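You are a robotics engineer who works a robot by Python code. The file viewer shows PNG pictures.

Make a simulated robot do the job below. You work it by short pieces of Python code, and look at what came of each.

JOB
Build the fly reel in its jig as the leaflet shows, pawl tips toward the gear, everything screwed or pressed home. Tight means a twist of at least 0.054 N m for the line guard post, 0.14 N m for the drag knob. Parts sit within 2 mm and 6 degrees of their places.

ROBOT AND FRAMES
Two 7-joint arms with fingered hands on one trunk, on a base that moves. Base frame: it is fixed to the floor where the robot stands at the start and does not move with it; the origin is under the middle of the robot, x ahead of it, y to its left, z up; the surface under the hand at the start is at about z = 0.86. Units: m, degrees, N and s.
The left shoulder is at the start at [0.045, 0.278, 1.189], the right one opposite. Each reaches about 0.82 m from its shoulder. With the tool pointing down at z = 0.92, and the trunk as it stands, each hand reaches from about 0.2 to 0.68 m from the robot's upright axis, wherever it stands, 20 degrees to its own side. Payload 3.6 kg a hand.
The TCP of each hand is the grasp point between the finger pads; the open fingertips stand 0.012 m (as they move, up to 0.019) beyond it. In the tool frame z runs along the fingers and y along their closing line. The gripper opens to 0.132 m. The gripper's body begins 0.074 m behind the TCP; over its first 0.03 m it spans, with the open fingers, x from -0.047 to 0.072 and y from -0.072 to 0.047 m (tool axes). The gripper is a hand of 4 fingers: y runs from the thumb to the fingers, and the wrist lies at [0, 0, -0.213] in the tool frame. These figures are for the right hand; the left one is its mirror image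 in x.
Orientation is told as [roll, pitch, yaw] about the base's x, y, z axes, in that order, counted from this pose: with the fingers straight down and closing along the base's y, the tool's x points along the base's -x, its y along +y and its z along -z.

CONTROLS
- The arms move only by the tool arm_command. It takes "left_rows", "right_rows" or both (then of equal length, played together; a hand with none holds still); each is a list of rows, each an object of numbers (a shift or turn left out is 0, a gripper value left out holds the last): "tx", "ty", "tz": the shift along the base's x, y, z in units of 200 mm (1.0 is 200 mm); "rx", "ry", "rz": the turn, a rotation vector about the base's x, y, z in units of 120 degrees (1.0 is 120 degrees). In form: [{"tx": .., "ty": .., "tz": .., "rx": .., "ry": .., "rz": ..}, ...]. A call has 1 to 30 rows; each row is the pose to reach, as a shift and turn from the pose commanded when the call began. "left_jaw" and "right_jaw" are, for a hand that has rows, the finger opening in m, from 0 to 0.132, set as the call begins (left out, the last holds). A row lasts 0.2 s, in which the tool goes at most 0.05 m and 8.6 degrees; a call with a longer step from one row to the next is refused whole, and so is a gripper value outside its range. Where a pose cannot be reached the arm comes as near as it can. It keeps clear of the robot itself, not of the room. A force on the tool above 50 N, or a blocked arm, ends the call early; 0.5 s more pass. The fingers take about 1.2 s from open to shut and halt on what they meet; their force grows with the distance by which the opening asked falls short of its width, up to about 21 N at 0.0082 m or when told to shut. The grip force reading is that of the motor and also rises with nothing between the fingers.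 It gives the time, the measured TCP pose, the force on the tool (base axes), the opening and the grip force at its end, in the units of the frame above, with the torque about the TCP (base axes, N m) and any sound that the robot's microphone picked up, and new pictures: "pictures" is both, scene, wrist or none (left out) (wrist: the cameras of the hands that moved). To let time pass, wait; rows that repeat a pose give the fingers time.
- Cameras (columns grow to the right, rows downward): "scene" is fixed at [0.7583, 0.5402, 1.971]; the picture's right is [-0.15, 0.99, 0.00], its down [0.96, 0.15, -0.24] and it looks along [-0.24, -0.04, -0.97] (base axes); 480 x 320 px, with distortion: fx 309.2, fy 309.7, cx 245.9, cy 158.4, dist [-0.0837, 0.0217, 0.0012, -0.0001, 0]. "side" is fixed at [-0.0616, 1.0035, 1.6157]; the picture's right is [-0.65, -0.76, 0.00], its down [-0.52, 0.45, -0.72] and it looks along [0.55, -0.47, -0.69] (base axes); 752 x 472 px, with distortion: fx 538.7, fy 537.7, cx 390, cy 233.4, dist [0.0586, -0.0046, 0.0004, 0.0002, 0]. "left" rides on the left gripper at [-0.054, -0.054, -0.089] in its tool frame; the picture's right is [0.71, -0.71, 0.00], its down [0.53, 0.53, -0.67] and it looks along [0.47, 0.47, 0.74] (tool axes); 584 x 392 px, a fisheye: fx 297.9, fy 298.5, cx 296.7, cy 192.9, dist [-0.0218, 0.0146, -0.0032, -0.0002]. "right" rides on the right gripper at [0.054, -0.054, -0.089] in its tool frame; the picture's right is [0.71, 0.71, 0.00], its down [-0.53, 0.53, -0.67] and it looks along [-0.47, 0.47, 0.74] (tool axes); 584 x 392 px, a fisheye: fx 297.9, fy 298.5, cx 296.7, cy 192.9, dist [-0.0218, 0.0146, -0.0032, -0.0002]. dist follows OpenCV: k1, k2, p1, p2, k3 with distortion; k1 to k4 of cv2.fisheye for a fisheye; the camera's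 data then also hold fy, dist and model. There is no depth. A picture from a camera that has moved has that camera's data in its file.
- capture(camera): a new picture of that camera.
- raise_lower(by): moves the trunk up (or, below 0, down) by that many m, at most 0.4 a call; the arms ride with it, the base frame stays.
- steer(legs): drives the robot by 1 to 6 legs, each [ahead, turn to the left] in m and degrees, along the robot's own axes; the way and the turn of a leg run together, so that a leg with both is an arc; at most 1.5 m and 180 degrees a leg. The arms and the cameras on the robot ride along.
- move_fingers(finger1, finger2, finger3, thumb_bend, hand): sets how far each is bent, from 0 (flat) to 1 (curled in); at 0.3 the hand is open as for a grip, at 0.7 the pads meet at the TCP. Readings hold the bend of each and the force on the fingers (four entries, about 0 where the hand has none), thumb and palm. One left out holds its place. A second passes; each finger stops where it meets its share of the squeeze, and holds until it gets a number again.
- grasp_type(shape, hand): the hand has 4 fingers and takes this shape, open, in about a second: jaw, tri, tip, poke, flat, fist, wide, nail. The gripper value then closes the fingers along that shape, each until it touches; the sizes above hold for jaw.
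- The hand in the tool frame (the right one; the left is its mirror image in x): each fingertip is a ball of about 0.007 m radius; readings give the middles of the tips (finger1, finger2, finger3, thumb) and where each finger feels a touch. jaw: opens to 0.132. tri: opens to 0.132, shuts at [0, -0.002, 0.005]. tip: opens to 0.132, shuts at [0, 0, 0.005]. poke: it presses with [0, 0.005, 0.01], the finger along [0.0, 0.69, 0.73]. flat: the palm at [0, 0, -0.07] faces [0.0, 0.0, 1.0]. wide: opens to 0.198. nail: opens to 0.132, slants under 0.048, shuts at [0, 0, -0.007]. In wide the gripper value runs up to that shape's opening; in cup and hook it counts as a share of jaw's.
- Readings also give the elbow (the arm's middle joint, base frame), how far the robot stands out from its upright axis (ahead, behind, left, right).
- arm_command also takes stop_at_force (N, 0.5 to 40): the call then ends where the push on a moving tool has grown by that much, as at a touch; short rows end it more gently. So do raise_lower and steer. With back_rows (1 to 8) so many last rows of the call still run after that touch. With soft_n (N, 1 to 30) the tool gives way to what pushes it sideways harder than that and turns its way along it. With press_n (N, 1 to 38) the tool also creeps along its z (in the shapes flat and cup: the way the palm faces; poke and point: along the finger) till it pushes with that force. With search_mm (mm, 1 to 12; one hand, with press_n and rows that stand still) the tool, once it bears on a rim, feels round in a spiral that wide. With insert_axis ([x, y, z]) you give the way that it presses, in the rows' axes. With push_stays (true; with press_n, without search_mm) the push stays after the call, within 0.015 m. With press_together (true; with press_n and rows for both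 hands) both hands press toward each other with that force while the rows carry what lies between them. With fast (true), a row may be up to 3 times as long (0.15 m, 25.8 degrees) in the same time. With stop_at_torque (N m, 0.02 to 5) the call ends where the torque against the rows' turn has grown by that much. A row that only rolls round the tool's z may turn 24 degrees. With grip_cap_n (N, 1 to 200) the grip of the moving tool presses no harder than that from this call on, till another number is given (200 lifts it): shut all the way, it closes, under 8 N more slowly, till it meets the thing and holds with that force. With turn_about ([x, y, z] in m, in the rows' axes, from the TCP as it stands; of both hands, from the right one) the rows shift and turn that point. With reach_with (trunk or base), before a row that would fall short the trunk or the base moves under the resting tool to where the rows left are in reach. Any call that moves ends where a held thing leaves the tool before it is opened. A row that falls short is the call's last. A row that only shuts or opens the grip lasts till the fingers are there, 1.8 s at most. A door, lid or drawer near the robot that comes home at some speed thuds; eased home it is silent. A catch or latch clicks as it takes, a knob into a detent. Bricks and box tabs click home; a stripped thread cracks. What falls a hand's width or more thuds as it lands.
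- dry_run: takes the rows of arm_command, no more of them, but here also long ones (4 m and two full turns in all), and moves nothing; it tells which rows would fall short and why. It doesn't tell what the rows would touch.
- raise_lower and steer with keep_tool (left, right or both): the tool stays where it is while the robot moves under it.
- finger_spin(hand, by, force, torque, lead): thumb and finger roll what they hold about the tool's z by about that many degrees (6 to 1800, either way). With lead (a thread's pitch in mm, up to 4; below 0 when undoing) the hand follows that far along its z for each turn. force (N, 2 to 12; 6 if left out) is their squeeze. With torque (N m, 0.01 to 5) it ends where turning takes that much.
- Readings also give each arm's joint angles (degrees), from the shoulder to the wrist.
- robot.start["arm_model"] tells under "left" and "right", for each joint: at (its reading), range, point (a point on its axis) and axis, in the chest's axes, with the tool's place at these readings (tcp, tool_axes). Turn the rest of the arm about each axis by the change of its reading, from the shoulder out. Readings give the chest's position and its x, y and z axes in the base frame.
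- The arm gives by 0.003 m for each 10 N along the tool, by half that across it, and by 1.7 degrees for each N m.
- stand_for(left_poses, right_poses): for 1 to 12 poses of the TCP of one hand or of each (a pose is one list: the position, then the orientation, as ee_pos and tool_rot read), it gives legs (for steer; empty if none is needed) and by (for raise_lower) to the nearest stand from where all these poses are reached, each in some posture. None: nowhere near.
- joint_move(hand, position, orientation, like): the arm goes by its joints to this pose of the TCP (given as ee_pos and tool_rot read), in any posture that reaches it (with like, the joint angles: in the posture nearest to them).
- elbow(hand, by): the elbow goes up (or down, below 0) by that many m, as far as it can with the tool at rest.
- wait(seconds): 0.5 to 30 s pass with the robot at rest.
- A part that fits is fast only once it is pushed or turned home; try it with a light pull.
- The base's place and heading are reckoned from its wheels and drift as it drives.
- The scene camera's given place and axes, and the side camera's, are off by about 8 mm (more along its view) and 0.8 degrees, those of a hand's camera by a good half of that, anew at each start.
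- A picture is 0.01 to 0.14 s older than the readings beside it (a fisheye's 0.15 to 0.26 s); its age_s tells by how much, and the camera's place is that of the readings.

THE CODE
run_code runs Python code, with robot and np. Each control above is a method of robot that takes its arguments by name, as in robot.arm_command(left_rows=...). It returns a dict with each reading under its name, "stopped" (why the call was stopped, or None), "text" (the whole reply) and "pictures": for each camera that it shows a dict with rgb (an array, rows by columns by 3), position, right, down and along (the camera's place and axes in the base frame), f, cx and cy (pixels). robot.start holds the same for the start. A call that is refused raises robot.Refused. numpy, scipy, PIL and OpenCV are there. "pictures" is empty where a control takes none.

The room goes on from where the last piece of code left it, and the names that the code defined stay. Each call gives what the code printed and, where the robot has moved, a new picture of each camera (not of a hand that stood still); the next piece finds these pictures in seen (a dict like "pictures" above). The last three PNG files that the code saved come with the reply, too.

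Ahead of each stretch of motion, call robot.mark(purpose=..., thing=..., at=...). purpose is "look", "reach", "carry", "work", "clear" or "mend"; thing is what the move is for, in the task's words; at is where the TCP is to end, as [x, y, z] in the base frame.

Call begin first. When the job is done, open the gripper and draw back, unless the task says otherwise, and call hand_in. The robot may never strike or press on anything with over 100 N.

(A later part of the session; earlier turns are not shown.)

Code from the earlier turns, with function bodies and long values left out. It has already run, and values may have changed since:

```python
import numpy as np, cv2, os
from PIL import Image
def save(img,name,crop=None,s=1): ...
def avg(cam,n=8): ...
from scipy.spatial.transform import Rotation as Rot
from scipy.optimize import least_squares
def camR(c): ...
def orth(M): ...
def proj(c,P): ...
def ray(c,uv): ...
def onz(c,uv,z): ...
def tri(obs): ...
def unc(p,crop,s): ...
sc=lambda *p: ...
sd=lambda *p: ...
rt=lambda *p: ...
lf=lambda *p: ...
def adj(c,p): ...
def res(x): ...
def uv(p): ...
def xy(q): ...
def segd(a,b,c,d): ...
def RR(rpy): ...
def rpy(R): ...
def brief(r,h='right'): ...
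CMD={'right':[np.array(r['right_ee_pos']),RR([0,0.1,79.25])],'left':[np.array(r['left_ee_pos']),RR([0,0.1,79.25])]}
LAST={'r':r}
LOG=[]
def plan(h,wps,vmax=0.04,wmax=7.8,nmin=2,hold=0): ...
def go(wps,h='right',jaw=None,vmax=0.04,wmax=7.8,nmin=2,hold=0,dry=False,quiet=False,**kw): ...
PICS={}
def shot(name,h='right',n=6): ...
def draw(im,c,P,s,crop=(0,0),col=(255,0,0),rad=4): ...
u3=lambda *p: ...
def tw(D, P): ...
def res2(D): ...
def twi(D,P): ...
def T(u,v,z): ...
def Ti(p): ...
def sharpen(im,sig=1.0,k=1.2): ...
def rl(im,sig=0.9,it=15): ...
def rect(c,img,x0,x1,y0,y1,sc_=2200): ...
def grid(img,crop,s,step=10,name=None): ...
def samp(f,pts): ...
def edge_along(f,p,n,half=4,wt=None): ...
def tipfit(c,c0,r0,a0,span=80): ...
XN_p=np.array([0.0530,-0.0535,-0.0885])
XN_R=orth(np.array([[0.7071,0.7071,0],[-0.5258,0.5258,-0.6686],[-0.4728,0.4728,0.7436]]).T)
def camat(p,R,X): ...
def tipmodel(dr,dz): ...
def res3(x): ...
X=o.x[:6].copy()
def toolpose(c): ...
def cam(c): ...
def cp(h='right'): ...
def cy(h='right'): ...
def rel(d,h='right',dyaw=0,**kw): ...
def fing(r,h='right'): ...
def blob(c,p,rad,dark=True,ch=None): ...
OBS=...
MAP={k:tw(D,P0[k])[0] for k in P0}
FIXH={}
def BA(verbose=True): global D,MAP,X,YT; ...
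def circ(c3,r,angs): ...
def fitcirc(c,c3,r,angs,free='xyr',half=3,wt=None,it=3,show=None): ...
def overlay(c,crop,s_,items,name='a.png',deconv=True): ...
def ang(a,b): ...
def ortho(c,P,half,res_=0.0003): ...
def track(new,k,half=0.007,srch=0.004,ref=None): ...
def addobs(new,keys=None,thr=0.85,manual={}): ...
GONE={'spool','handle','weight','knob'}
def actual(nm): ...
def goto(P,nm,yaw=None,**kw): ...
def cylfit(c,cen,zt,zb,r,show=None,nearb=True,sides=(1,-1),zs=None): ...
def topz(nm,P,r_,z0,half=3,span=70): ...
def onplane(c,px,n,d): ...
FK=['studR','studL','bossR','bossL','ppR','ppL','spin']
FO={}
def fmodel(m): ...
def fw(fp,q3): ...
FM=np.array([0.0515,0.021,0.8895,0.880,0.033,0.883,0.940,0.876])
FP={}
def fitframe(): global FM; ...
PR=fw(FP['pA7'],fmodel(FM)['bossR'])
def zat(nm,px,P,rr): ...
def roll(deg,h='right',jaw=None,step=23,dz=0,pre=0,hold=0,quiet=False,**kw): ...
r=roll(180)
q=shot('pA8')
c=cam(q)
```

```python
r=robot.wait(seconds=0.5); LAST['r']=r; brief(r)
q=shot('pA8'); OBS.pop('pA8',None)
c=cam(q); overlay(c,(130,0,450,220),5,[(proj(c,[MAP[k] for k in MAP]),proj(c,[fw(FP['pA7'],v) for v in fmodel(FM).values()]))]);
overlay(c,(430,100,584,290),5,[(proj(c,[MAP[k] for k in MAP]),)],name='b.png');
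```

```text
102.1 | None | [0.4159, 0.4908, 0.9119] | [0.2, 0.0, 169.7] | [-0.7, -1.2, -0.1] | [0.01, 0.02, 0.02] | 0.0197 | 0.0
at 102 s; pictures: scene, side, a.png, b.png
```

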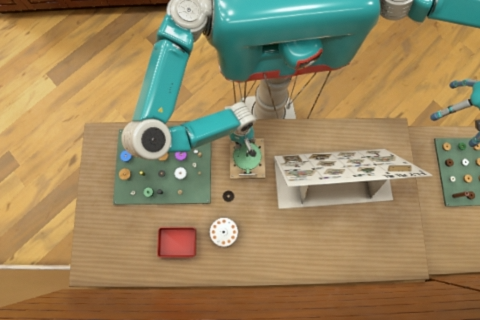

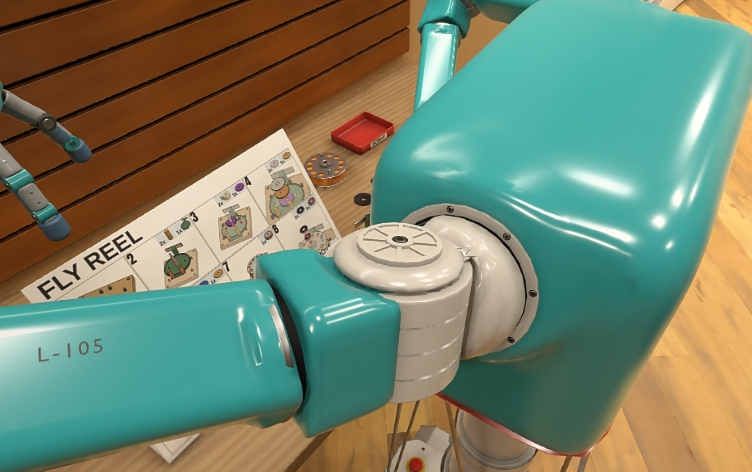

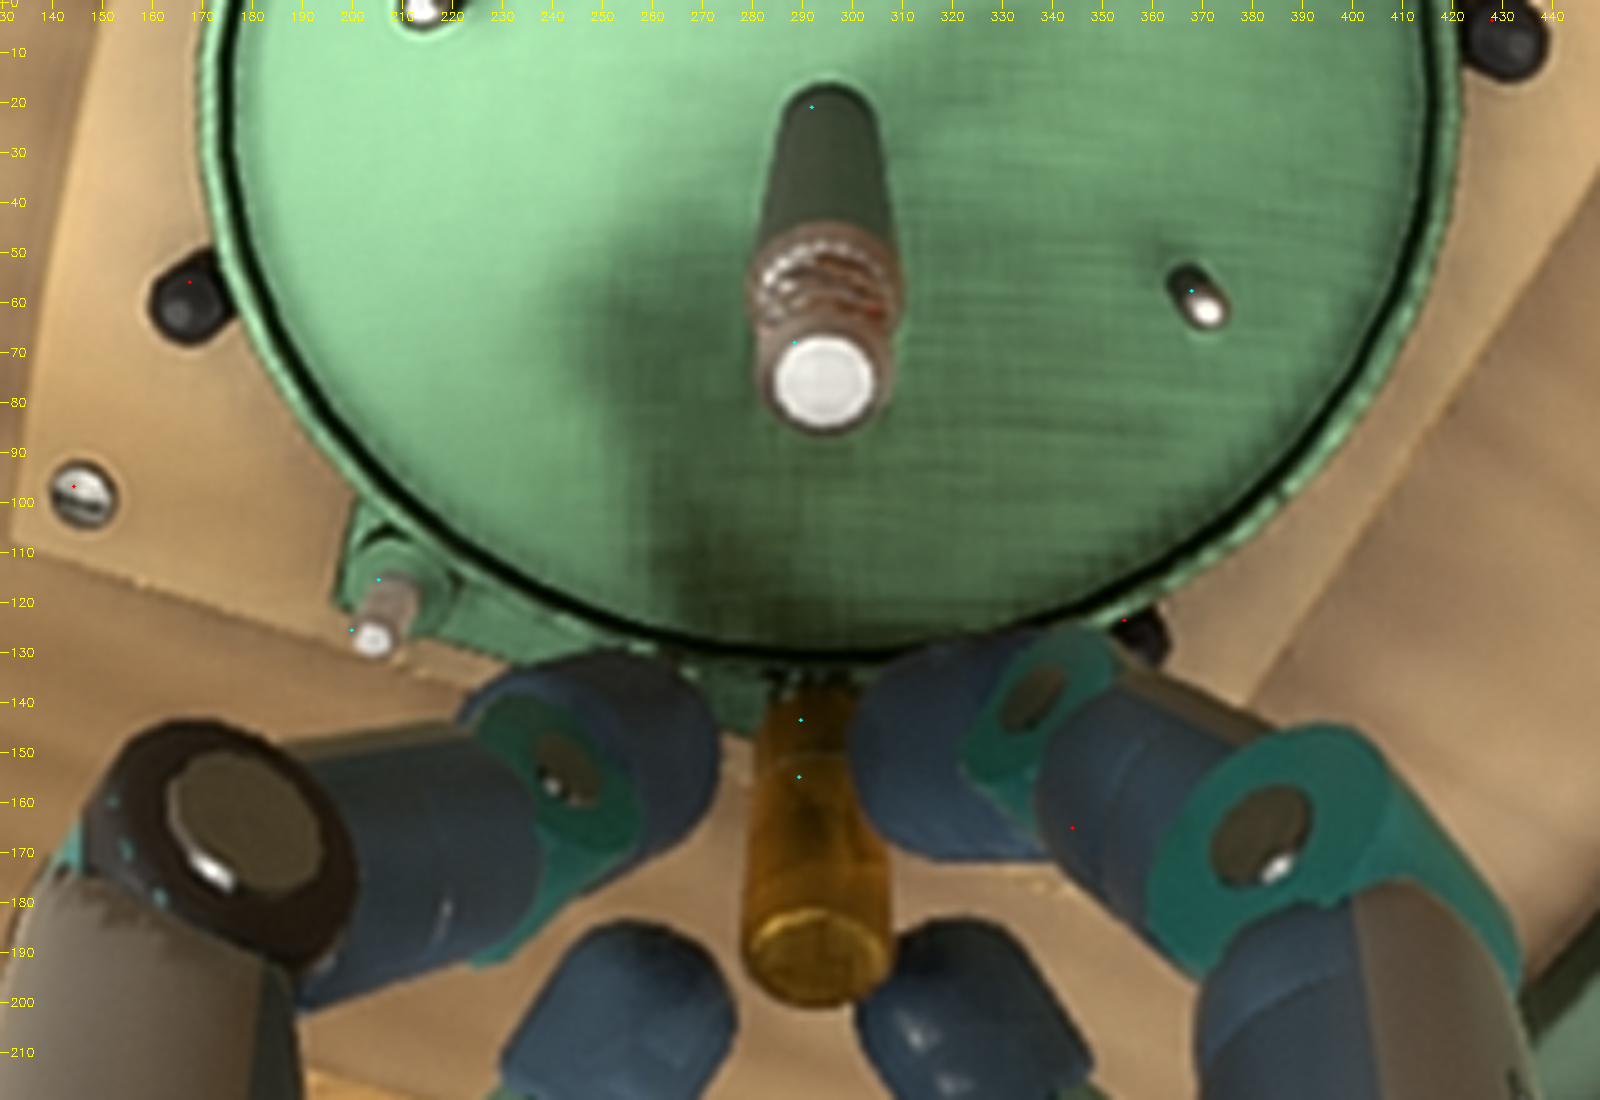

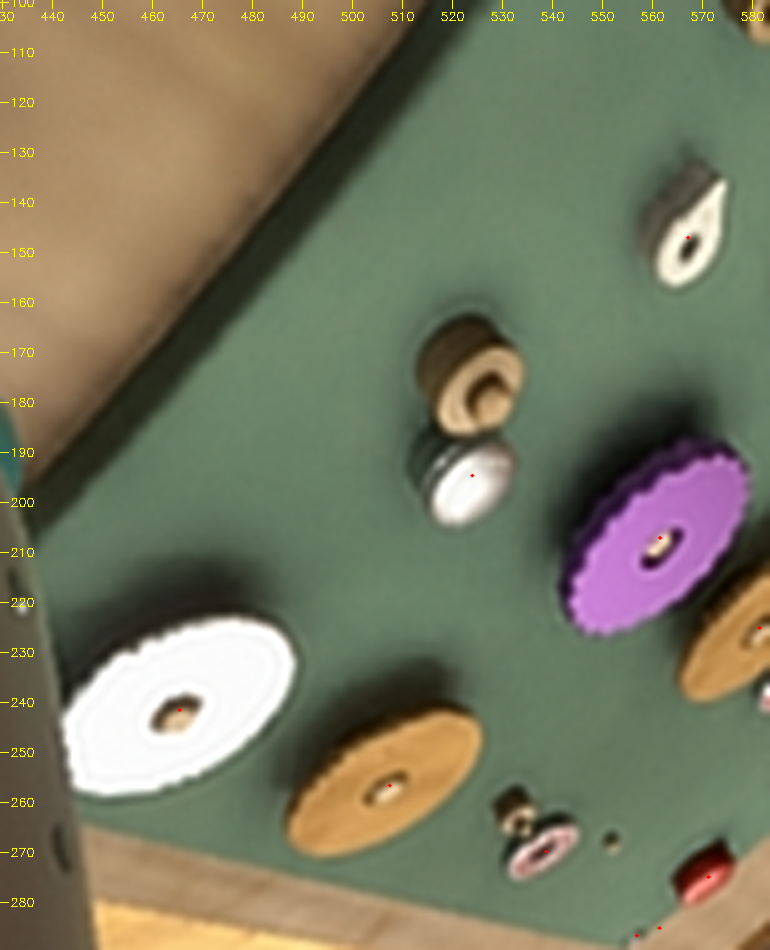

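```python
OBS['pA8']={'jscrNL':(146.2,98.5),'pinNL':(168.5,59.0),'steelA':(465,243.0),'corkA':(507,257.8),'gear':(561.6,209),'pawlA':(567.2,149.2),'weight':(523.5,196),'bearA':(538.3,269.8)}
FO['pA8']={'spin':(294.3,76),'ppR':(371,61.6),'studL':(204,127.5),'bossL':(208.5,116.3),'spinb':(295.3,25.3)}
BA(); fitframe()
PR=fw(FP['pA8'],fmodel(FM)['bossR']); print('post',PR,'tcp',actual('pA8'),'cmd',cp())
print(tri([(cam('pA7'),np.array((287.5,187.3))),(cam('pA8'),np.array((292.8,191.0)))]))
for pn in PICS:
    if 'pose' in PICS[pn]:
        c=PICS[pn]; Rc=orth(camR(c))@XN_R.T; pc=c['position']-Rc@XN_p
        print(pn,'ee',np.round((c['ee']-c['pose'][0])*1000,1),'cam',np.round((pc-c['pose'][0])*1000,1),'cmd',np.round((c['cmd'][0]-c['pose'][0])*1000,1),np.round(rpy(c['pose'][1]),2))
```

```text
cost 37.8 X [ 0.0043 -0.0011 -0.0013 -0.0021 -0.0023  0.003 ] tm [ 0.0015 -0.001 ] D [-0.0229  0.0013  0.0228]
jig1 dp [-0.34 -0.14 -0.23] [-0.06 -0.05  0.04] rms 0.24 {}
jig2 dp [-0.1  -0.24 -0.2 ] [-0.03 -0.01  0.03] rms 0.19 {}
jig4 dp [ 0.35  0.61 -0.38] [ 0.03 -0.04  0.04] rms 0.2 {}
postA1 dp [-0.18  0.13 -0.26] [ 0.    0.08 -0.02] rms 0.15 {}
postA2 dp [ 0.31 -0.39 -0.39] [-0.03  0.01 -0.02] rms 0.12 {}
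postA3 dp [-0.03  0.33  0.06] [-0.02  0.01  0.02] rms 0.09 {}
pA4 dp [-0.97  0.13  0.87] [ 0.05 -0.   -0.  ] rms 0.16 {}
pA5 dp [ 0.07 -0.3   0.41] [-0.    0.01 -0.  ] rms 0.29 {}
pA6 dp [-0.1   0.06  0.1 ] [-0.01  0.01 -0.09] rms 0.2 {}
pA7 dp [ 0.54 -0.45  0.18] [-0.01 -0.01 -0.04] rms 0.22 {}
pA8 dp [0.17 0.32 0.15] [0.03 0.04 0.01] rms 0.23 {}
model [0.0525 0.021  0.8902 0.8807 0.0332 0.8839 0.9407 0.8762] cost 3.39
jig4 [0.4645 0.5222] 10.17
pA4 [0.4645 0.5222] 10.16
pA7 [0.4635 0.5212] 11.36
pA8 [0.4641 0.5203] 11.48
post [0.4168 0.4892 0.8807] tcp [0.4163 0.4912 0.9119] cmd [0.4157 0.492  0.9109]
(array([0.4168, 0.4899, 0.9138]), [array([-2.2, -0. ]), array([-2.2, -0.1])])
jig1 ee [ 0.4 -1.  -0.5] cam [0.6 1.3 0.2] cmd [-0.3  0.2  1.9] [  0.03  -0.22 -32.64]
jig2 ee [ 0.5 -0.2  0.1] cam [ 0.   0.4 -0.1] cmd [-0.5  0.6  1. ] [ -0.03  -0.1  -34.15]
jig4 ee [-0.3 -1.3 -0. ] cam [-0.5 -0.6  0.6] cmd [-0.2  0.6  0.8] [ -0.09  -0.1  -34.63]
postA1 ee [ 0.8 -0.4  0.4] cam [-0.3 -0.2  0.5] cmd [-0.   0.5 -0.5] [ 0.05 -0.01  1.12]
postA2 ee [0.2 0.6 0.7] cam [-1.3 -0.3 -0.1] cmd [0.7 1.2 0.7] [ 0.   -0.06  1.07]
postA3 ee [-0.2 -0.4 -1.2] cam [ 0.1 -1.1  0.7] cmd [0.4 1.4 0.8] [ 0.02 -0.05  1.09]
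pA4 ee [ 1.  -0.1 -1.1] cam [ 0.6 -1.  -0.8] cmd [ 1.6  1.7 -0.4] [ 0.09 -0.09  1.09]
pA5 ee [ 0.2  1.2 -0.6] cam [-0.4 -1.  -0.1] cmd [ 0.2  1.2 -0.6] [ 0.06 -0.05  1.12]
pA6 ee [-0.2  0.4 -0.7] cam [ 0.6 -0.7  0.8] cmd [-0.2  0.4 -0.7] [ 0.15 -0.   38.13]
pA7 ee [0.1 0.2 0.1] cam [-1.   0.3  0. ] cmd [-0.9  1.3 -1.1] [ 0.08 -0.06 -9.99]
pA8 ee [-0.4 -0.4  0. ] cam [ 0.3 -0.8  0.1] cmd [-0.7  0.9 -1. ] [  0.1   -0.01 169.77]
at 102 s; pictures: none, as the robot has not moved
```

```python
r=rel([0.0006,-0.0011,0],jaw=0.0,hold=3,grip_cap_n=6); fing(r)
r=roll(-320,stop_at_torque=0.08); fing(r)
```

```text
104.1 | None | [0.4178, 0.4907, 0.9123] | [0.0, 0.1, 169.7] | [0.9, 1.7, 0.2] | [-0.01, 0.0, -0.03] | 0.0069 | 5.8
   meas-cmd mm [ 1.5 -0.2  1.4] elbow [0.5657, 0.2903, 1.2784] q [77.6, 43.1, -112.2, 131.8, 55.6, -62.0, -127.8]
    ["right joints allow a turn about the tool's z of: [350.0, -90.0]"]
   tips [[10.8, -0.2, 5.9], [0.7, 11.6, 5.9], [-11.1, -0.2, 5.4], [0.4, -10.0, 5.3]] F [5.5, 5.9, 3.9, 0.1, 5.1, 0.0] bend [0.68, 0.67, 0.68, 0.68]
107.4 | None | [0.4168, 0.4905, 0.9123] | [0.0, -0.1, -150.0] | [0.9, 0.3, -0.4] | [-0.02, -0.02, 0.0] | 0.0061 | 6.3
   yaw -150.0 q [22.3, 36.5, -55.1, 131.3, 40.6, -106.9, 154.1] F [6.4, 7.1, 5.3, 0.1, 5.6, 0.0] ["right joints allow a turn about the tool's z of: [30.0, -360.0]"]
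   tips [[10.5, 0.1, 6.9], [0.7, 11.6, 5.9], [-11.1, -0.2, 5.4], [-0.1, -8.6, 4.8]] F [6.4, 7.1, 5.3, 0.1, 5.6, 0.0] bend [0.68, 0.66, 0.68, 0.68]
at 107 s; pictures: scene, right, side
```

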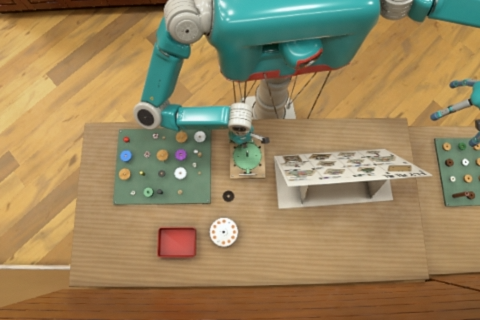

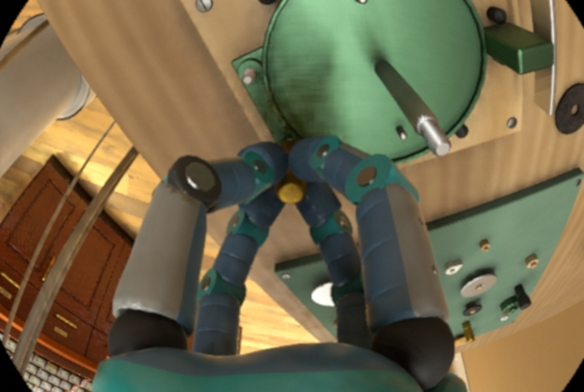

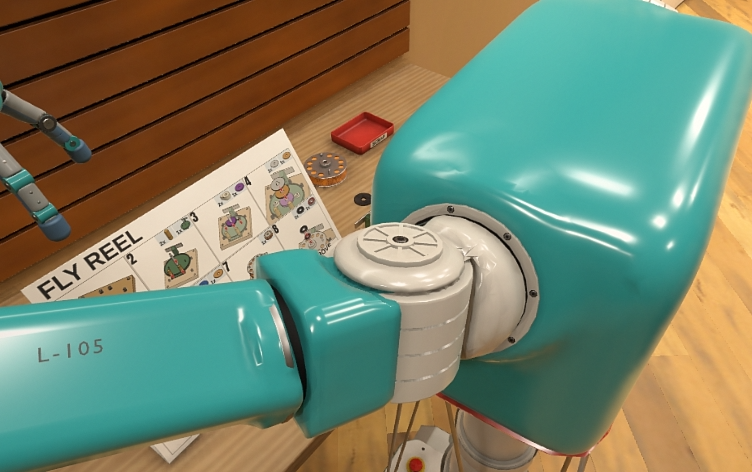

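```python
r=roll(320,jaw=0.02,pre=1,hold=2); fing(r)
q=shot('pA9')
def posefit(nm,obs=None,keys=None,verbose=True):
    "tool pose of one picture from mapped points (map held fixed)"
    if obs is None: obs=addobs(nm,keys)
    else: OBS[nm]=obs
    p,R=toolpose(PICS[nm]); kk=list(obs); Pm=np.array([MAP[k] for k in kk]).reshape(-1,3); U=np.array([obs[k] for k in kk]).reshape(-1,2)
    def f(x):
        c=camat(p+x[:3],Rot.from_rotvec(x[3:]).as_matrix()@R,X); return np.r_[x[:3]/0.0005,x[3:]/0.002,((proj(c,Pm)-U)/0.35).ravel()]
    o=least_squares(f,np.zeros(6),loss='soft_l1',x_scale=0.001); PICS[nm]['pose']=(p+o.x[:3],Rot.from_rotvec(o.x[3:]).as_matrix()@R)
    if verbose: print(nm,'pose',PICS[nm]['pose'][0],np.round(rpy(PICS[nm]['pose'][1]),2),'dp',np.round(o.x[:3]*1000,1),'n',len(kk),'err',dict(zip(kk,np.round(np.linalg.norm(o.fun[6:].reshape(-1,2),axis=1)*0.35,1).tolist())))
posefit('pA9',keys=['jscrNL','pinNL','steelA','corkA','gear','pawlA','weight','bearA'])
a=grid(rl(PICS['pA8']['f32']),(190,10,390,215),4); b=grid(rl(q['f32']),(190,10,390,215),4); Image.fromarray(np.hstack([a,b])).save('a.png')
def toparc(nm,P,z0,r_=0.0055):
    c=cam(nm); cd=ang(c['position'],P); sh=[]
    x,e=fitcirc(c,np.r_[P[:2],z0],r_,cd+np.arange(-75,76,7),'xy',half=3,show=sh); return x,proj(c,x[:3])[0]
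print(toparc('pA8',PR,0.9138),toparc('pA9',PR,0.913))
```

```text
111.8 | None | [0.418, 0.4902, 0.9123] | [0.2, -0.3, 169.9] | [0.1, 1.0, -0.6] | [0.0, -0.02, -0.02] | 0.0193 | 0.0
   yaw 170.0 q [86.4, 39.1, -121.0, 131.5, 55.8, -53.5, -121.8] F [0.0, 0.0, 0.1, 0.0, 0.1, 0.1] ["right joints allow a turn about the tool's z of: [350.0, -90.0]"]
   tips [[16.8, -0.1, 6.5], [0.3, 17.2, 5.4], [-16.2, -0.3, 6.1], [0.1, -16.8, 5.6]] F [0.0, 0.0, 0.1, 0.0, 0.1, 0.1] bend [0.64, 0.64, 0.64, 0.64]
pA9 pose [0.4176 0.4914 0.9121] [  0.11  -0.27 169.81] dp [0.2 0.5 0.1] n 8 err {'jscrNL': 0.4, 'pinNL': 0.3, 'steelA': 0.1, 'corkA': 0.1, 'gear': 0.2, 'pawlA': 0.1, 'weight': 0.3, 'bearA': 0.2}
(array([0.4171, 0.4891, 0.9138, 0.0055]), array([292.745, 191.351])) (array([0.417 , 0.4887, 0.913 , 0.0055]), array([292.3114, 192.44  ]))
at 112 s; pictures: scene, right, side, a.png
```

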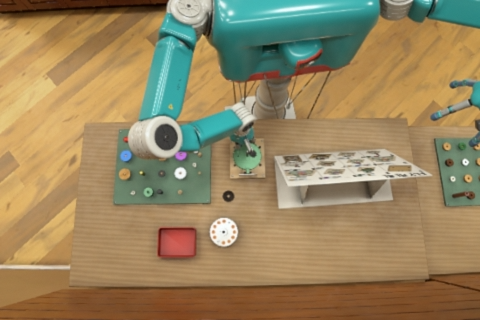

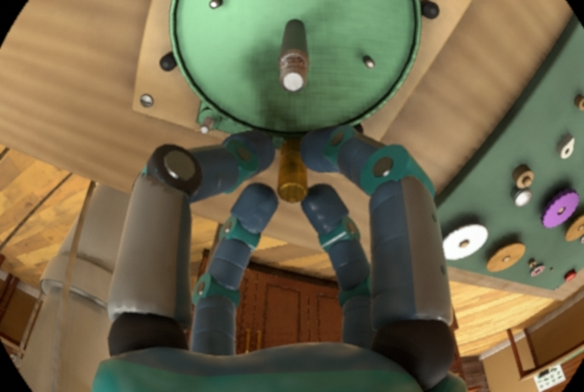

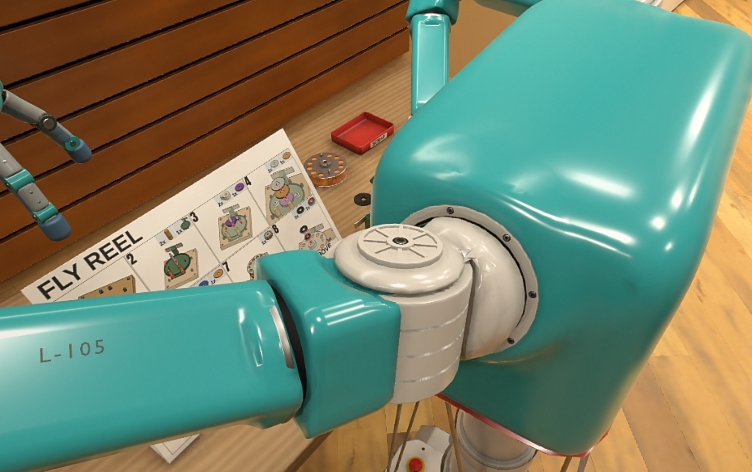

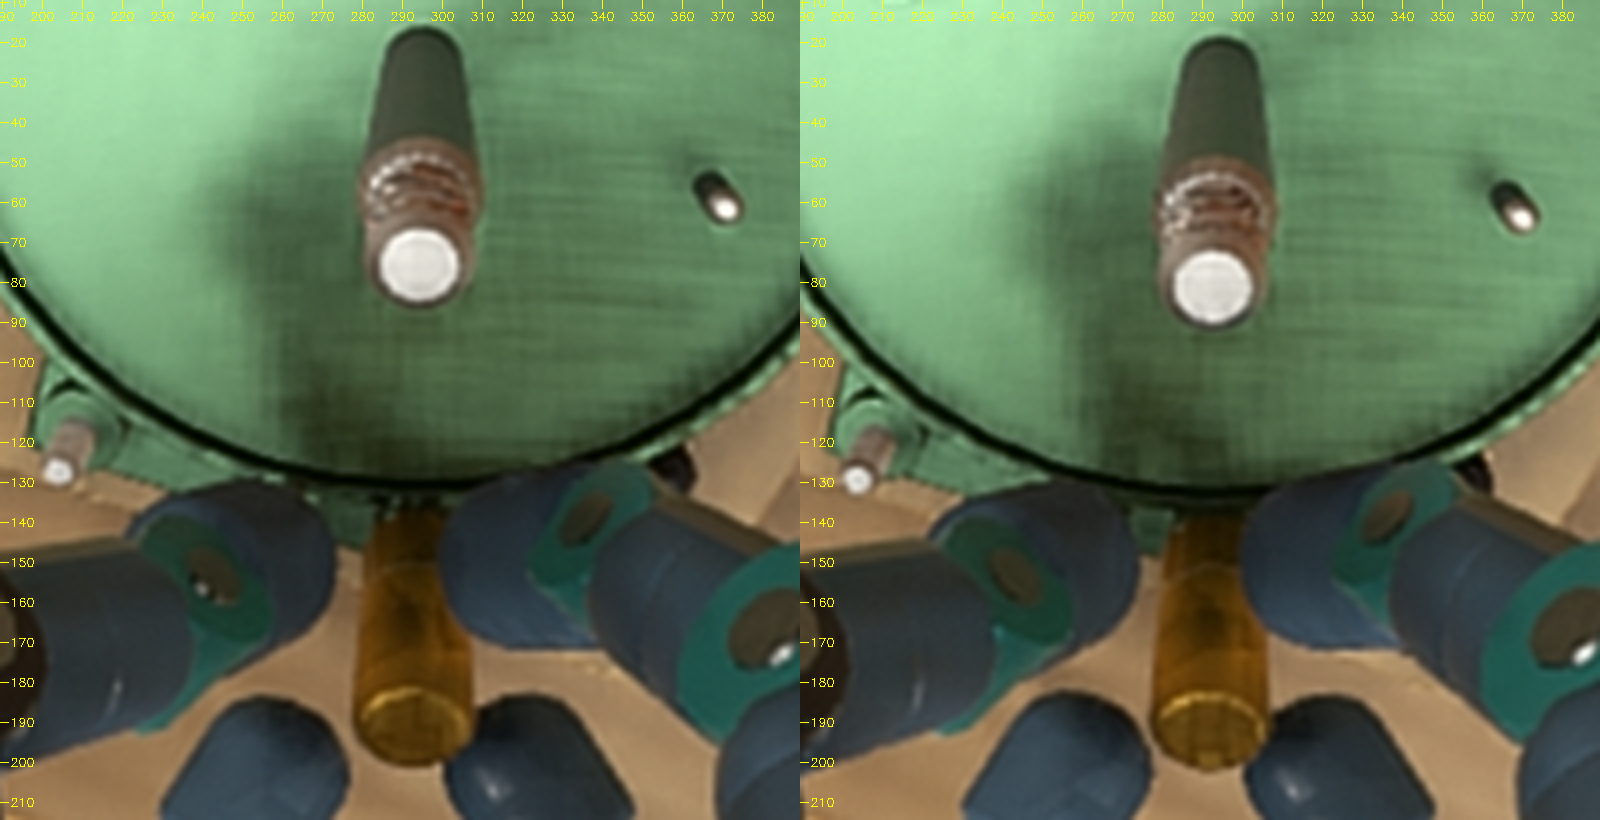

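```python
def grip(cap,h='right',hold=1,**kw):
    r=robot.arm_command(**{h+'_rows':[dict(tx=0.0)]*hold,h+'_jaw':0.0},grip_cap_n=cap,**kw); LAST['r']=r; return r
for i in range(3):
    if i>0: roll(320,jaw=0.02,pre=1,quiet=True)
    r=grip(6); print('grip',r['time'],r['right_finger forces'])
    r=roll(-320,stop_at_torque=0.08)
    if r['stopped']: break
fing(r)
```

```text
grip 113.0 [6.3, 6.0, 6.5, 0.1, 5.1, 0.0]
116.3 | None | [0.4175, 0.4899, 0.9121] | [0.0, 0.1, -150.3] | [0.0, 0.7, 0.2] | [-0.01, 0.0, -0.01] | 0.0065 | 6.4
   yaw -150.0 q [22.4, 36.6, -55.1, 131.5, 40.6, -106.9, 154.3] F [6.2, 6.3, 6.3, 0.0, 4.6, 0.0] ["right joints allow a turn about the tool's z of: [30.0, -360.0]"]
grip 121.7 [5.1, 4.2, 4.2, 0.1, 3.5, 0.0]
125.0 | None | [0.4178, 0.4912, 0.9117] | [-0.1, 0.1, -150.3] | [-2.2, 1.1, 0.4] | [0.05, 0.0, 0.08] | 0.0084 | 6.0
   yaw -150.0 q [22.6, 36.8, -55.1, 131.5, 41.0, -106.6, 154.4] F [6.1, 5.4, 5.9, 0.1, 6.6, 0.1] ["right joints allow a turn about the tool's z of: [30.0, -360.0]"]
grip 130.5 [4.7, 4.0, 3.8, 0.0, 4.8, 0.0]
133.9 | None | [0.4172, 0.4911, 0.912] | [0.0, 0.0, -149.8] | [-0.4, 0.1, 1.9] | [-0.01, 0.0, 0.06] | 0.0074 | 6.1
   yaw -150.0 q [22.7, 36.8, -55.3, 131.5, 41.1, -106.7, 154.2] F [6.6, 6.1, 5.0, 0.1, 6.4, 0.1] ["right joints allow a turn about the tool's z of: [30.0, -360.0]"]
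   tips [[12.2, 0.0, 4.9], [-0.2, 10.6, 5.3], [-9.2, 0.1, 4.8], [-0.2, -10.4, 5.4]] F [6.6, 6.1, 5.0, 0.1, 6.4, 0.1] bend [0.67, 0.67, 0.69, 0.68]
at 134 s; pictures: scene, right, side
```

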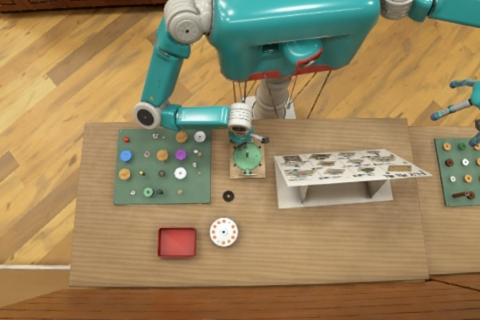

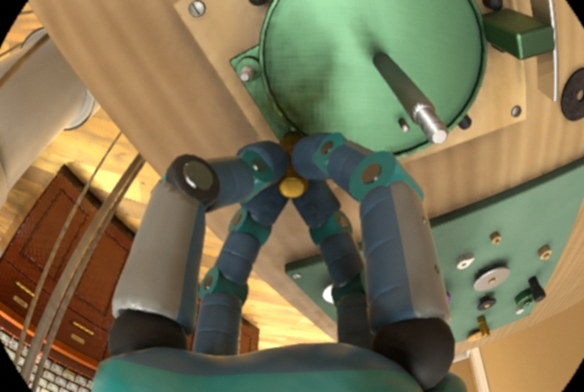

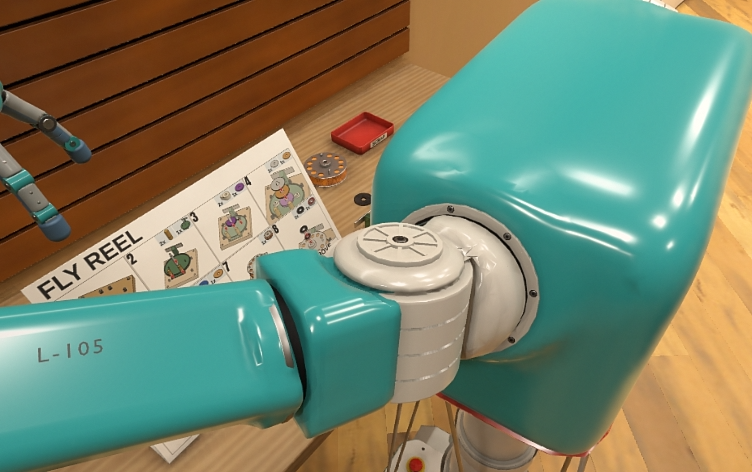

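```python
def torq(n=4):
    v=[]
    for i in range(n):
        r=robot.wait(seconds=0.5); v.append(r['right_ft_torque']); LAST['r']=r
    print('tz',[x[2] for x in v],'mean',np.round(np.mean(v,0),3),'F',r.get('right_mean force')); return np.mean(v,0)
torq(4)
print(np.round(np.mean([l[3]['right_ft_torque'] for l in LOG],0),4),np.std([l[3]['right_ft_torque'] for l in LOG],0))
```

```text
tz [0.07, 0.09, 0.07, 0.08] mean [0.002 0.002 0.078] F [0.43, 0.76, 0.23]
[ 0.0087  0.0037 -0.0044] [0.0226 0.0145 0.02  ]
at 136 s; pictures: scene, side
```

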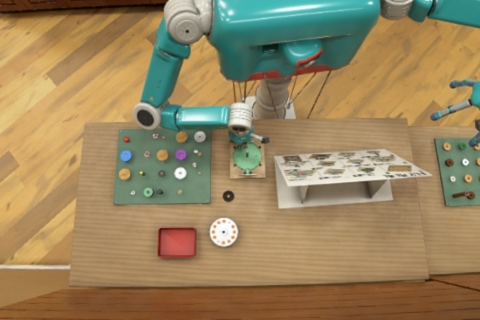

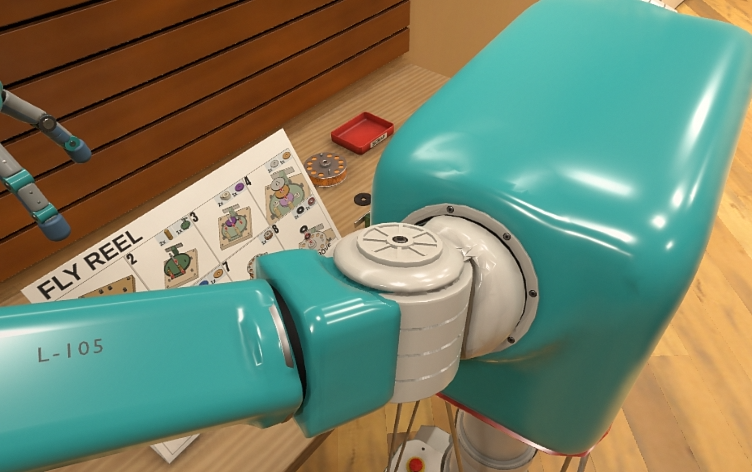

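```python
GONE|={'postA'}
pb=MAP['postB']; YS=-34.0
robot.mark(purpose='clear',thing='line guard post',at=(cp()+[0,0,0.04]).tolist())
r=robot.arm_command(right_rows=[dict(tx=0.0)],right_jaw=0.024)
robot.mark(purpose='reach',thing='line guard post',at=[pb[0],pb[1],0.897])
p0=cp()
W=[(p0+[0,0,0.025],cy()+6),([0.44,0.43,0.965],-115),([pb[0]-0.02,pb[1]+0.04,0.96],-52),([pb[0],pb[1],0.93],YS)]
r=go(W,hold=2); fing(r)
q=shot('postB1'); c=cam(q)
posefit('postB1',keys=['corkC','pawlB','spring','steelB','corkB','blue','bearB','matscrew_FR','matscrew_FL'])
c=cam(q); overlay(c,(0,0,584,330),3,[(proj(c,[MAP[k] for k in MAP]),)]);
```

```text
140.9 | None | [0.5952, 0.162, 0.9314] | [0.2, 0.1, -34.3] | [-0.7, -0.8, 0.7] | [0.0, -0.03, -0.02] | 0.0229 | 0.0
   meas-cmd mm [1.2 0.7 1.4] elbow [0.3854, 0.0368, 1.3003] q [16.2, 92.6, -47.8, 104.1, 85.1, -57.6, -18.7]
    ["right joints allow a turn about the tool's z of: [190.0, -150.0]"]
   tips [[19.3, -0.9, 6.3], [-0.3, 18.5, 5.6], [-19.1, 0.2, 4.4], [0.6, -18.3, 6.7]] F [0.1, 0.0, 0.0, 0.0, 0.0, 0.1] bend [0.62, 0.63, 0.63, 0.63]
postB1 pose [0.5946 0.1611 0.931 ] [  0.14   0.1  -34.23] dp [-0.3 -0.  -0.1] n 1 err {'spring': 0.1}
at 141 s; pictures: scene, right, side, a.png
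```

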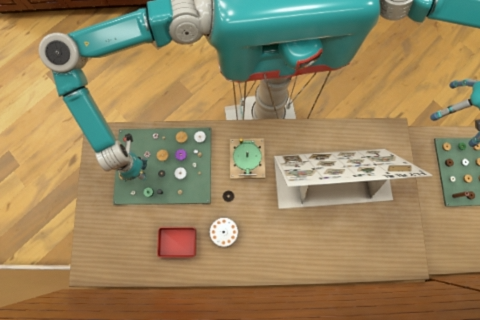

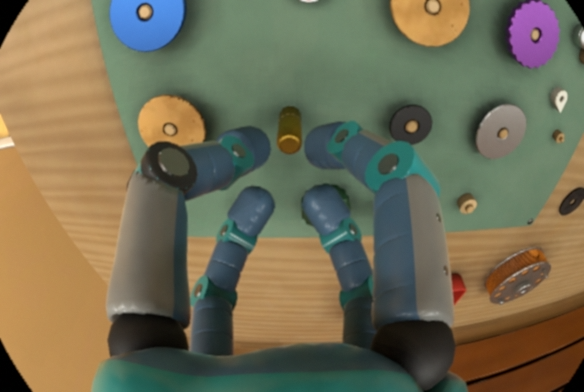

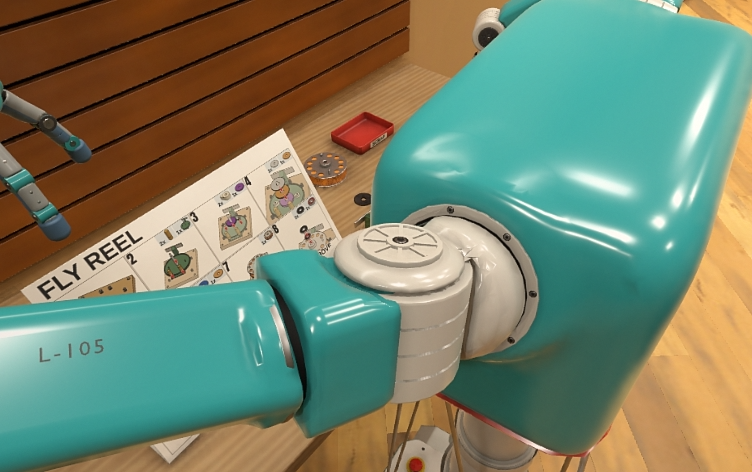

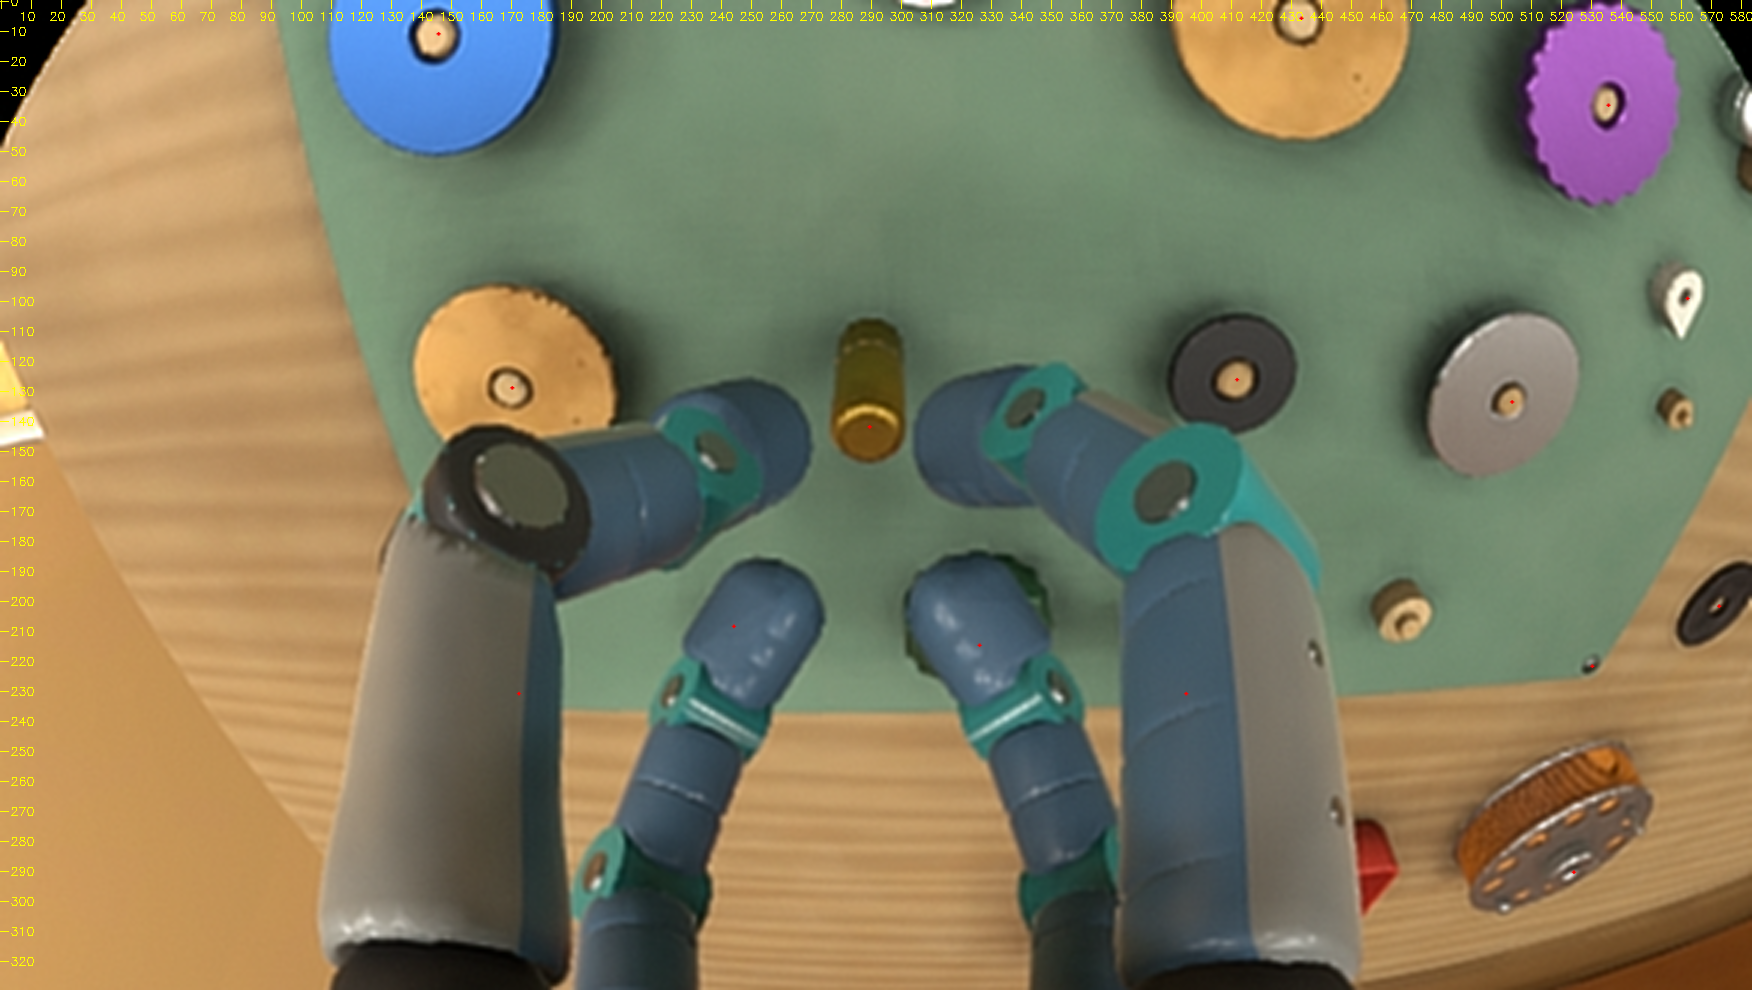

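```python
OBS['postB1']={k:tuple(u3(*v)) for k,v in {'blue':(435,37),'corkC':(510,388),'spring':(1236,380),'steelB':(1509,402),'gear':(1606,104),'corkB':(1299,20),'pawlA':(1686,297),'postB':(868,432),'matscrew_FL':(1591,664),'blackw':(1717,604),'spool':(1574,870)}.items()}
BA(False); print(X,MAP['postB'],actual('postB1'))
x,e=cylfit(cam('postB1'),MAP['postB'],0.8985,0.868,0.006); print(x,e)
r=goto([x[0],x[1],0.8965],'postB1',vmax=0.015,hold=2)
q=shot('postB2'); posefit('postB2',keys=['corkC','spring','steelB','corkB','blue','gear','pawlA','matscrew_FL'])
sh=[]; x,e=cylfit(cam('postB2'),MAP['postB'],0.8985,0.868,0.006,sh,nearb=False,zs=[0.893,0.894,0.895,0.896,0.897]); print(x,e,x[:2]-actual('postB2')[:2])
overlay(cam('postB2'),(200,100,380,250),6,sh);
```

```text
[ 0.0042 -0.0012 -0.0015 -0.0024 -0.0022  0.0031] [0.5945 0.1613 0.8994] [0.5945 0.1612 0.9311]
[0.5954 0.1614 0.0061] 0.41
142.2 | None | [0.5968, 0.1607, 0.8955] | [0.2, 0.0, -34.4] | [1.2, 0.2, 0.3] | [0.01, 0.0, 0.02] | 0.0229 | 0.1
   meas-cmd mm [ 1.9 -0.8  0.1] elbow [0.3905, 0.0385, 1.2719] q [15.6, 87.7, -49.4, 100.3, 81.3, -56.1, -18.7]
    ["right joints allow a turn about the tool's z of: [190.0, -150.0]"]
postB2 pose [0.5952 0.1611 0.8959] [  0.17   0.08 -34.34] dp [-0.4  0.1  0.1] n 2 err {'steelB': 0.3, 'matscrew_FL': 0.3}
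[0.5958 0.1619 0.0062] 0.33 [0.0006 0.0008]
at 142 s; pictures: scene, right, side, a.png
```

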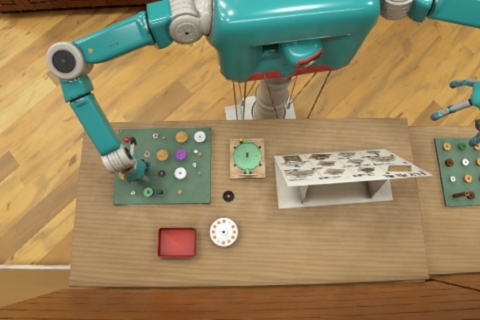

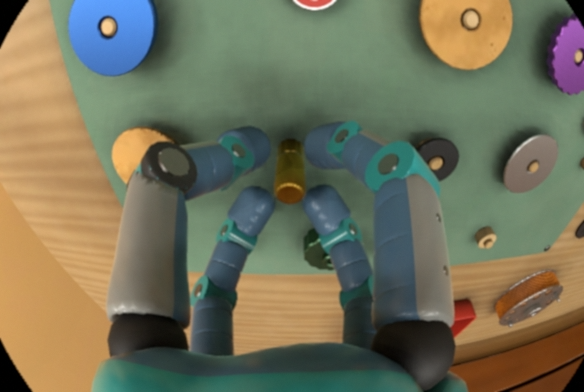

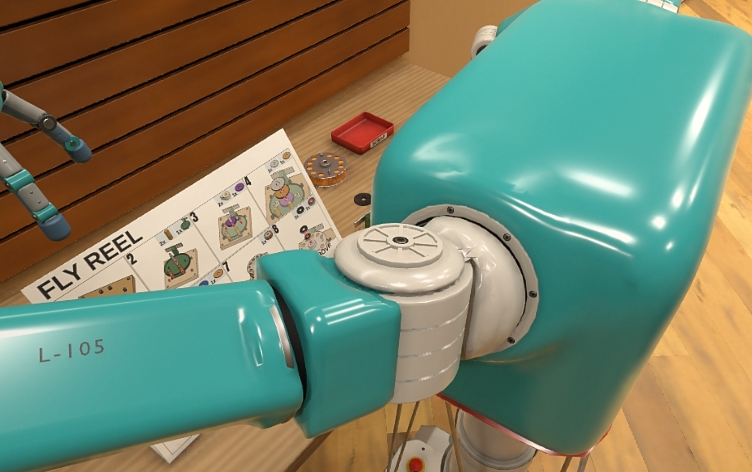

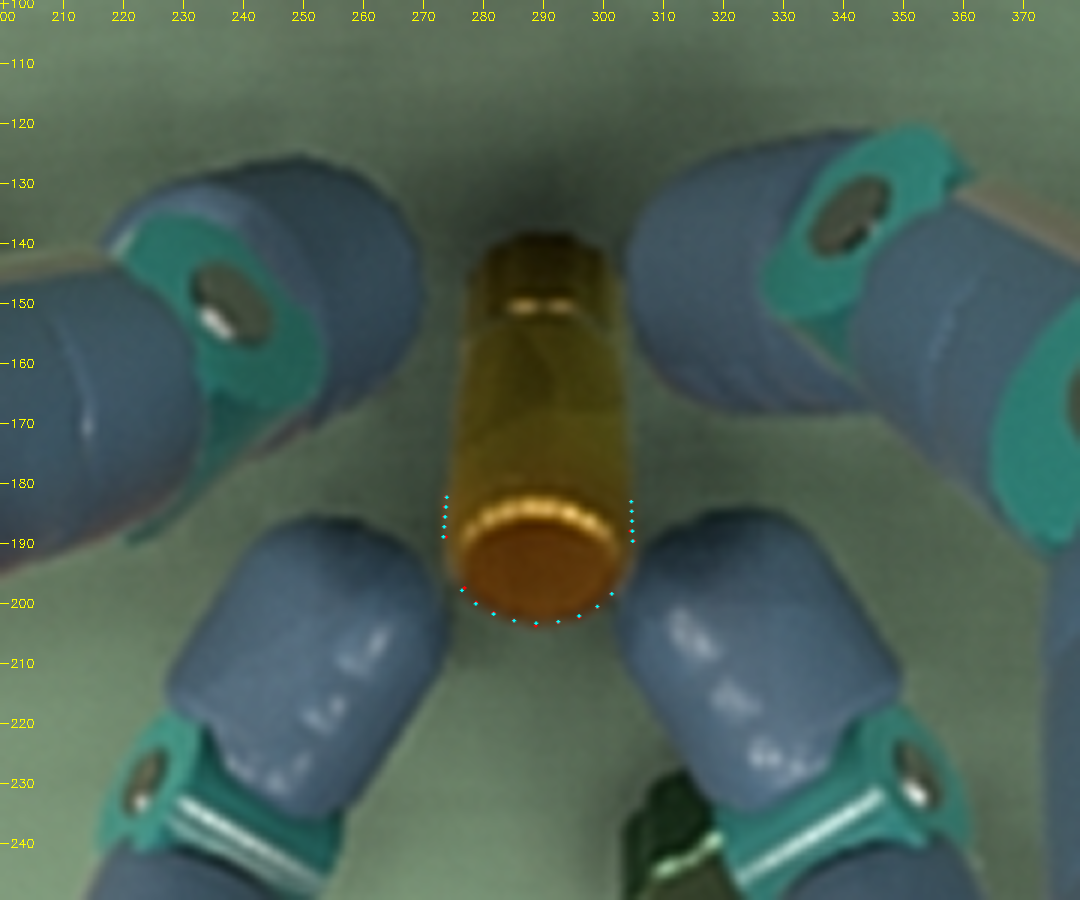

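```python
for k in ['corkC','spring','corkB','blue','gear','pawlA']: print(k,track('postB2',k))
r=rel([0.0004,0.0005,0],jaw=0.0,hold=3,grip_cap_n=6); fing(r)
q=shot('postB3'); 
sl=fw([0.4645,0.5210,np.radians(11.3)],fmodel(FM)['studL']); print(sl)
robot.mark(purpose='carry',thing='line guard post',at=[sl[0],sl[1],0.908])
p0=cp(); off=PICS['postB2']['cmd'][0]-actual('postB2')
W=[(p0+[0,0,0.03],YS),(p0+[-0.03,0.06,0.06],YS),([sl[0]-0.005,sl[1]-0.07,0.965],YS),([sl[0],sl[1]-0.005,0.945],YS),(np.array([sl[0],sl[1],0.926])+off,YS)]
r=go(W,hold=2); fing(r)
q=shot('pB4'); posefit('pB4',keys=['jscrNR','jscrNL','pinNR','pinNL'])
c=cam(q); overlay(c,(130,30,430,260),5,[(proj(c,[MAP[k] for k in MAP]),proj(c,[fw([0.4645,0.5210,np.radians(11.3)],v) for v in fmodel(FM).values()]))]);
grid(rl(PICS['postB3']['f32']),(230,110,350,230),5,name='b.png');
```

```text
corkC (array([149.7243, 170.1171]), 0.41512614488601685)
spring (array([436.4343, 163.1267]), 0.7017257213592529)
corkB (array([470.5059,  21.9234]), 0.322026789188385)
blue (array([107.753 ,  27.2366]), 0.7568135857582092)
gear None
pawlA None
143.8 | None | [0.5956, 0.1609, 0.8971] | [0.2, 0.1, -34.4] | [-0.5, 0.2, -0.2] | [-0.02, 0.02, -0.01] | 0.0045 | 3.8
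   meas-cmd mm [ 0.3 -1.1  1.7] elbow [0.3876, 0.0399, 1.2751] q [15.6, 87.8, -49.3, 100.3, 81.4, -56.3, -18.7]
    ["right joints allow a turn about the tool's z of: [190.0, -150.0]"]
   tips [[10.9, -0.1, 6.6], [-0.1, 11.0, 6.8], [-10.9, 0.1, 4.5], [0.2, -10.1, 6.1]] F [5.1, 5.3, 3.5, 0.0, 6.0, 0.0] bend [0.67, 0.67, 0.68, 0.69]
[0.4089 0.5313 0.8902]
146.6 | None | [0.4412, 0.3795, 0.9641] | [-0.2, 0.2, -34.0] | [-0.5, -0.1, 0.8] | [-0.01, -0.01, 0.02] | 0.0041 | 3.7
   meas-cmd mm [  32.7 -152.2   38.6] elbow [0.3472, 0.1233, 1.0764] q [3.8, 45.9, -23.9, 143.5, 48.8, -114.9, 18.8]
    ['right hand out of reach, approached as far as the arm can: row 9 (row 9: joint 4, 6 at its end (1 is at the shoulder); short by 0.02 m and 0.0 degrees)', "right joints allow a turn about the tool's z of: [150.0, -200.0]"]
   tips [[10.9, -0.1, 6.6], [0.3, 11.0, 6.2], [-10.9, 0.1, 4.5], [0.2, -10.1, 6.1]] F [5.3, 5.9, 3.8, 0.1, 5.6, 0.0] bend [0.67, 0.67, 0.68, 0.69]
pB4 pose [0.434  0.4097 0.9574] [ -0.16   0.2  -33.98] dp [0. 0. 0.] n 0 err {}
at 147 s; pictures: scene, right, side, a.png, b.png
```

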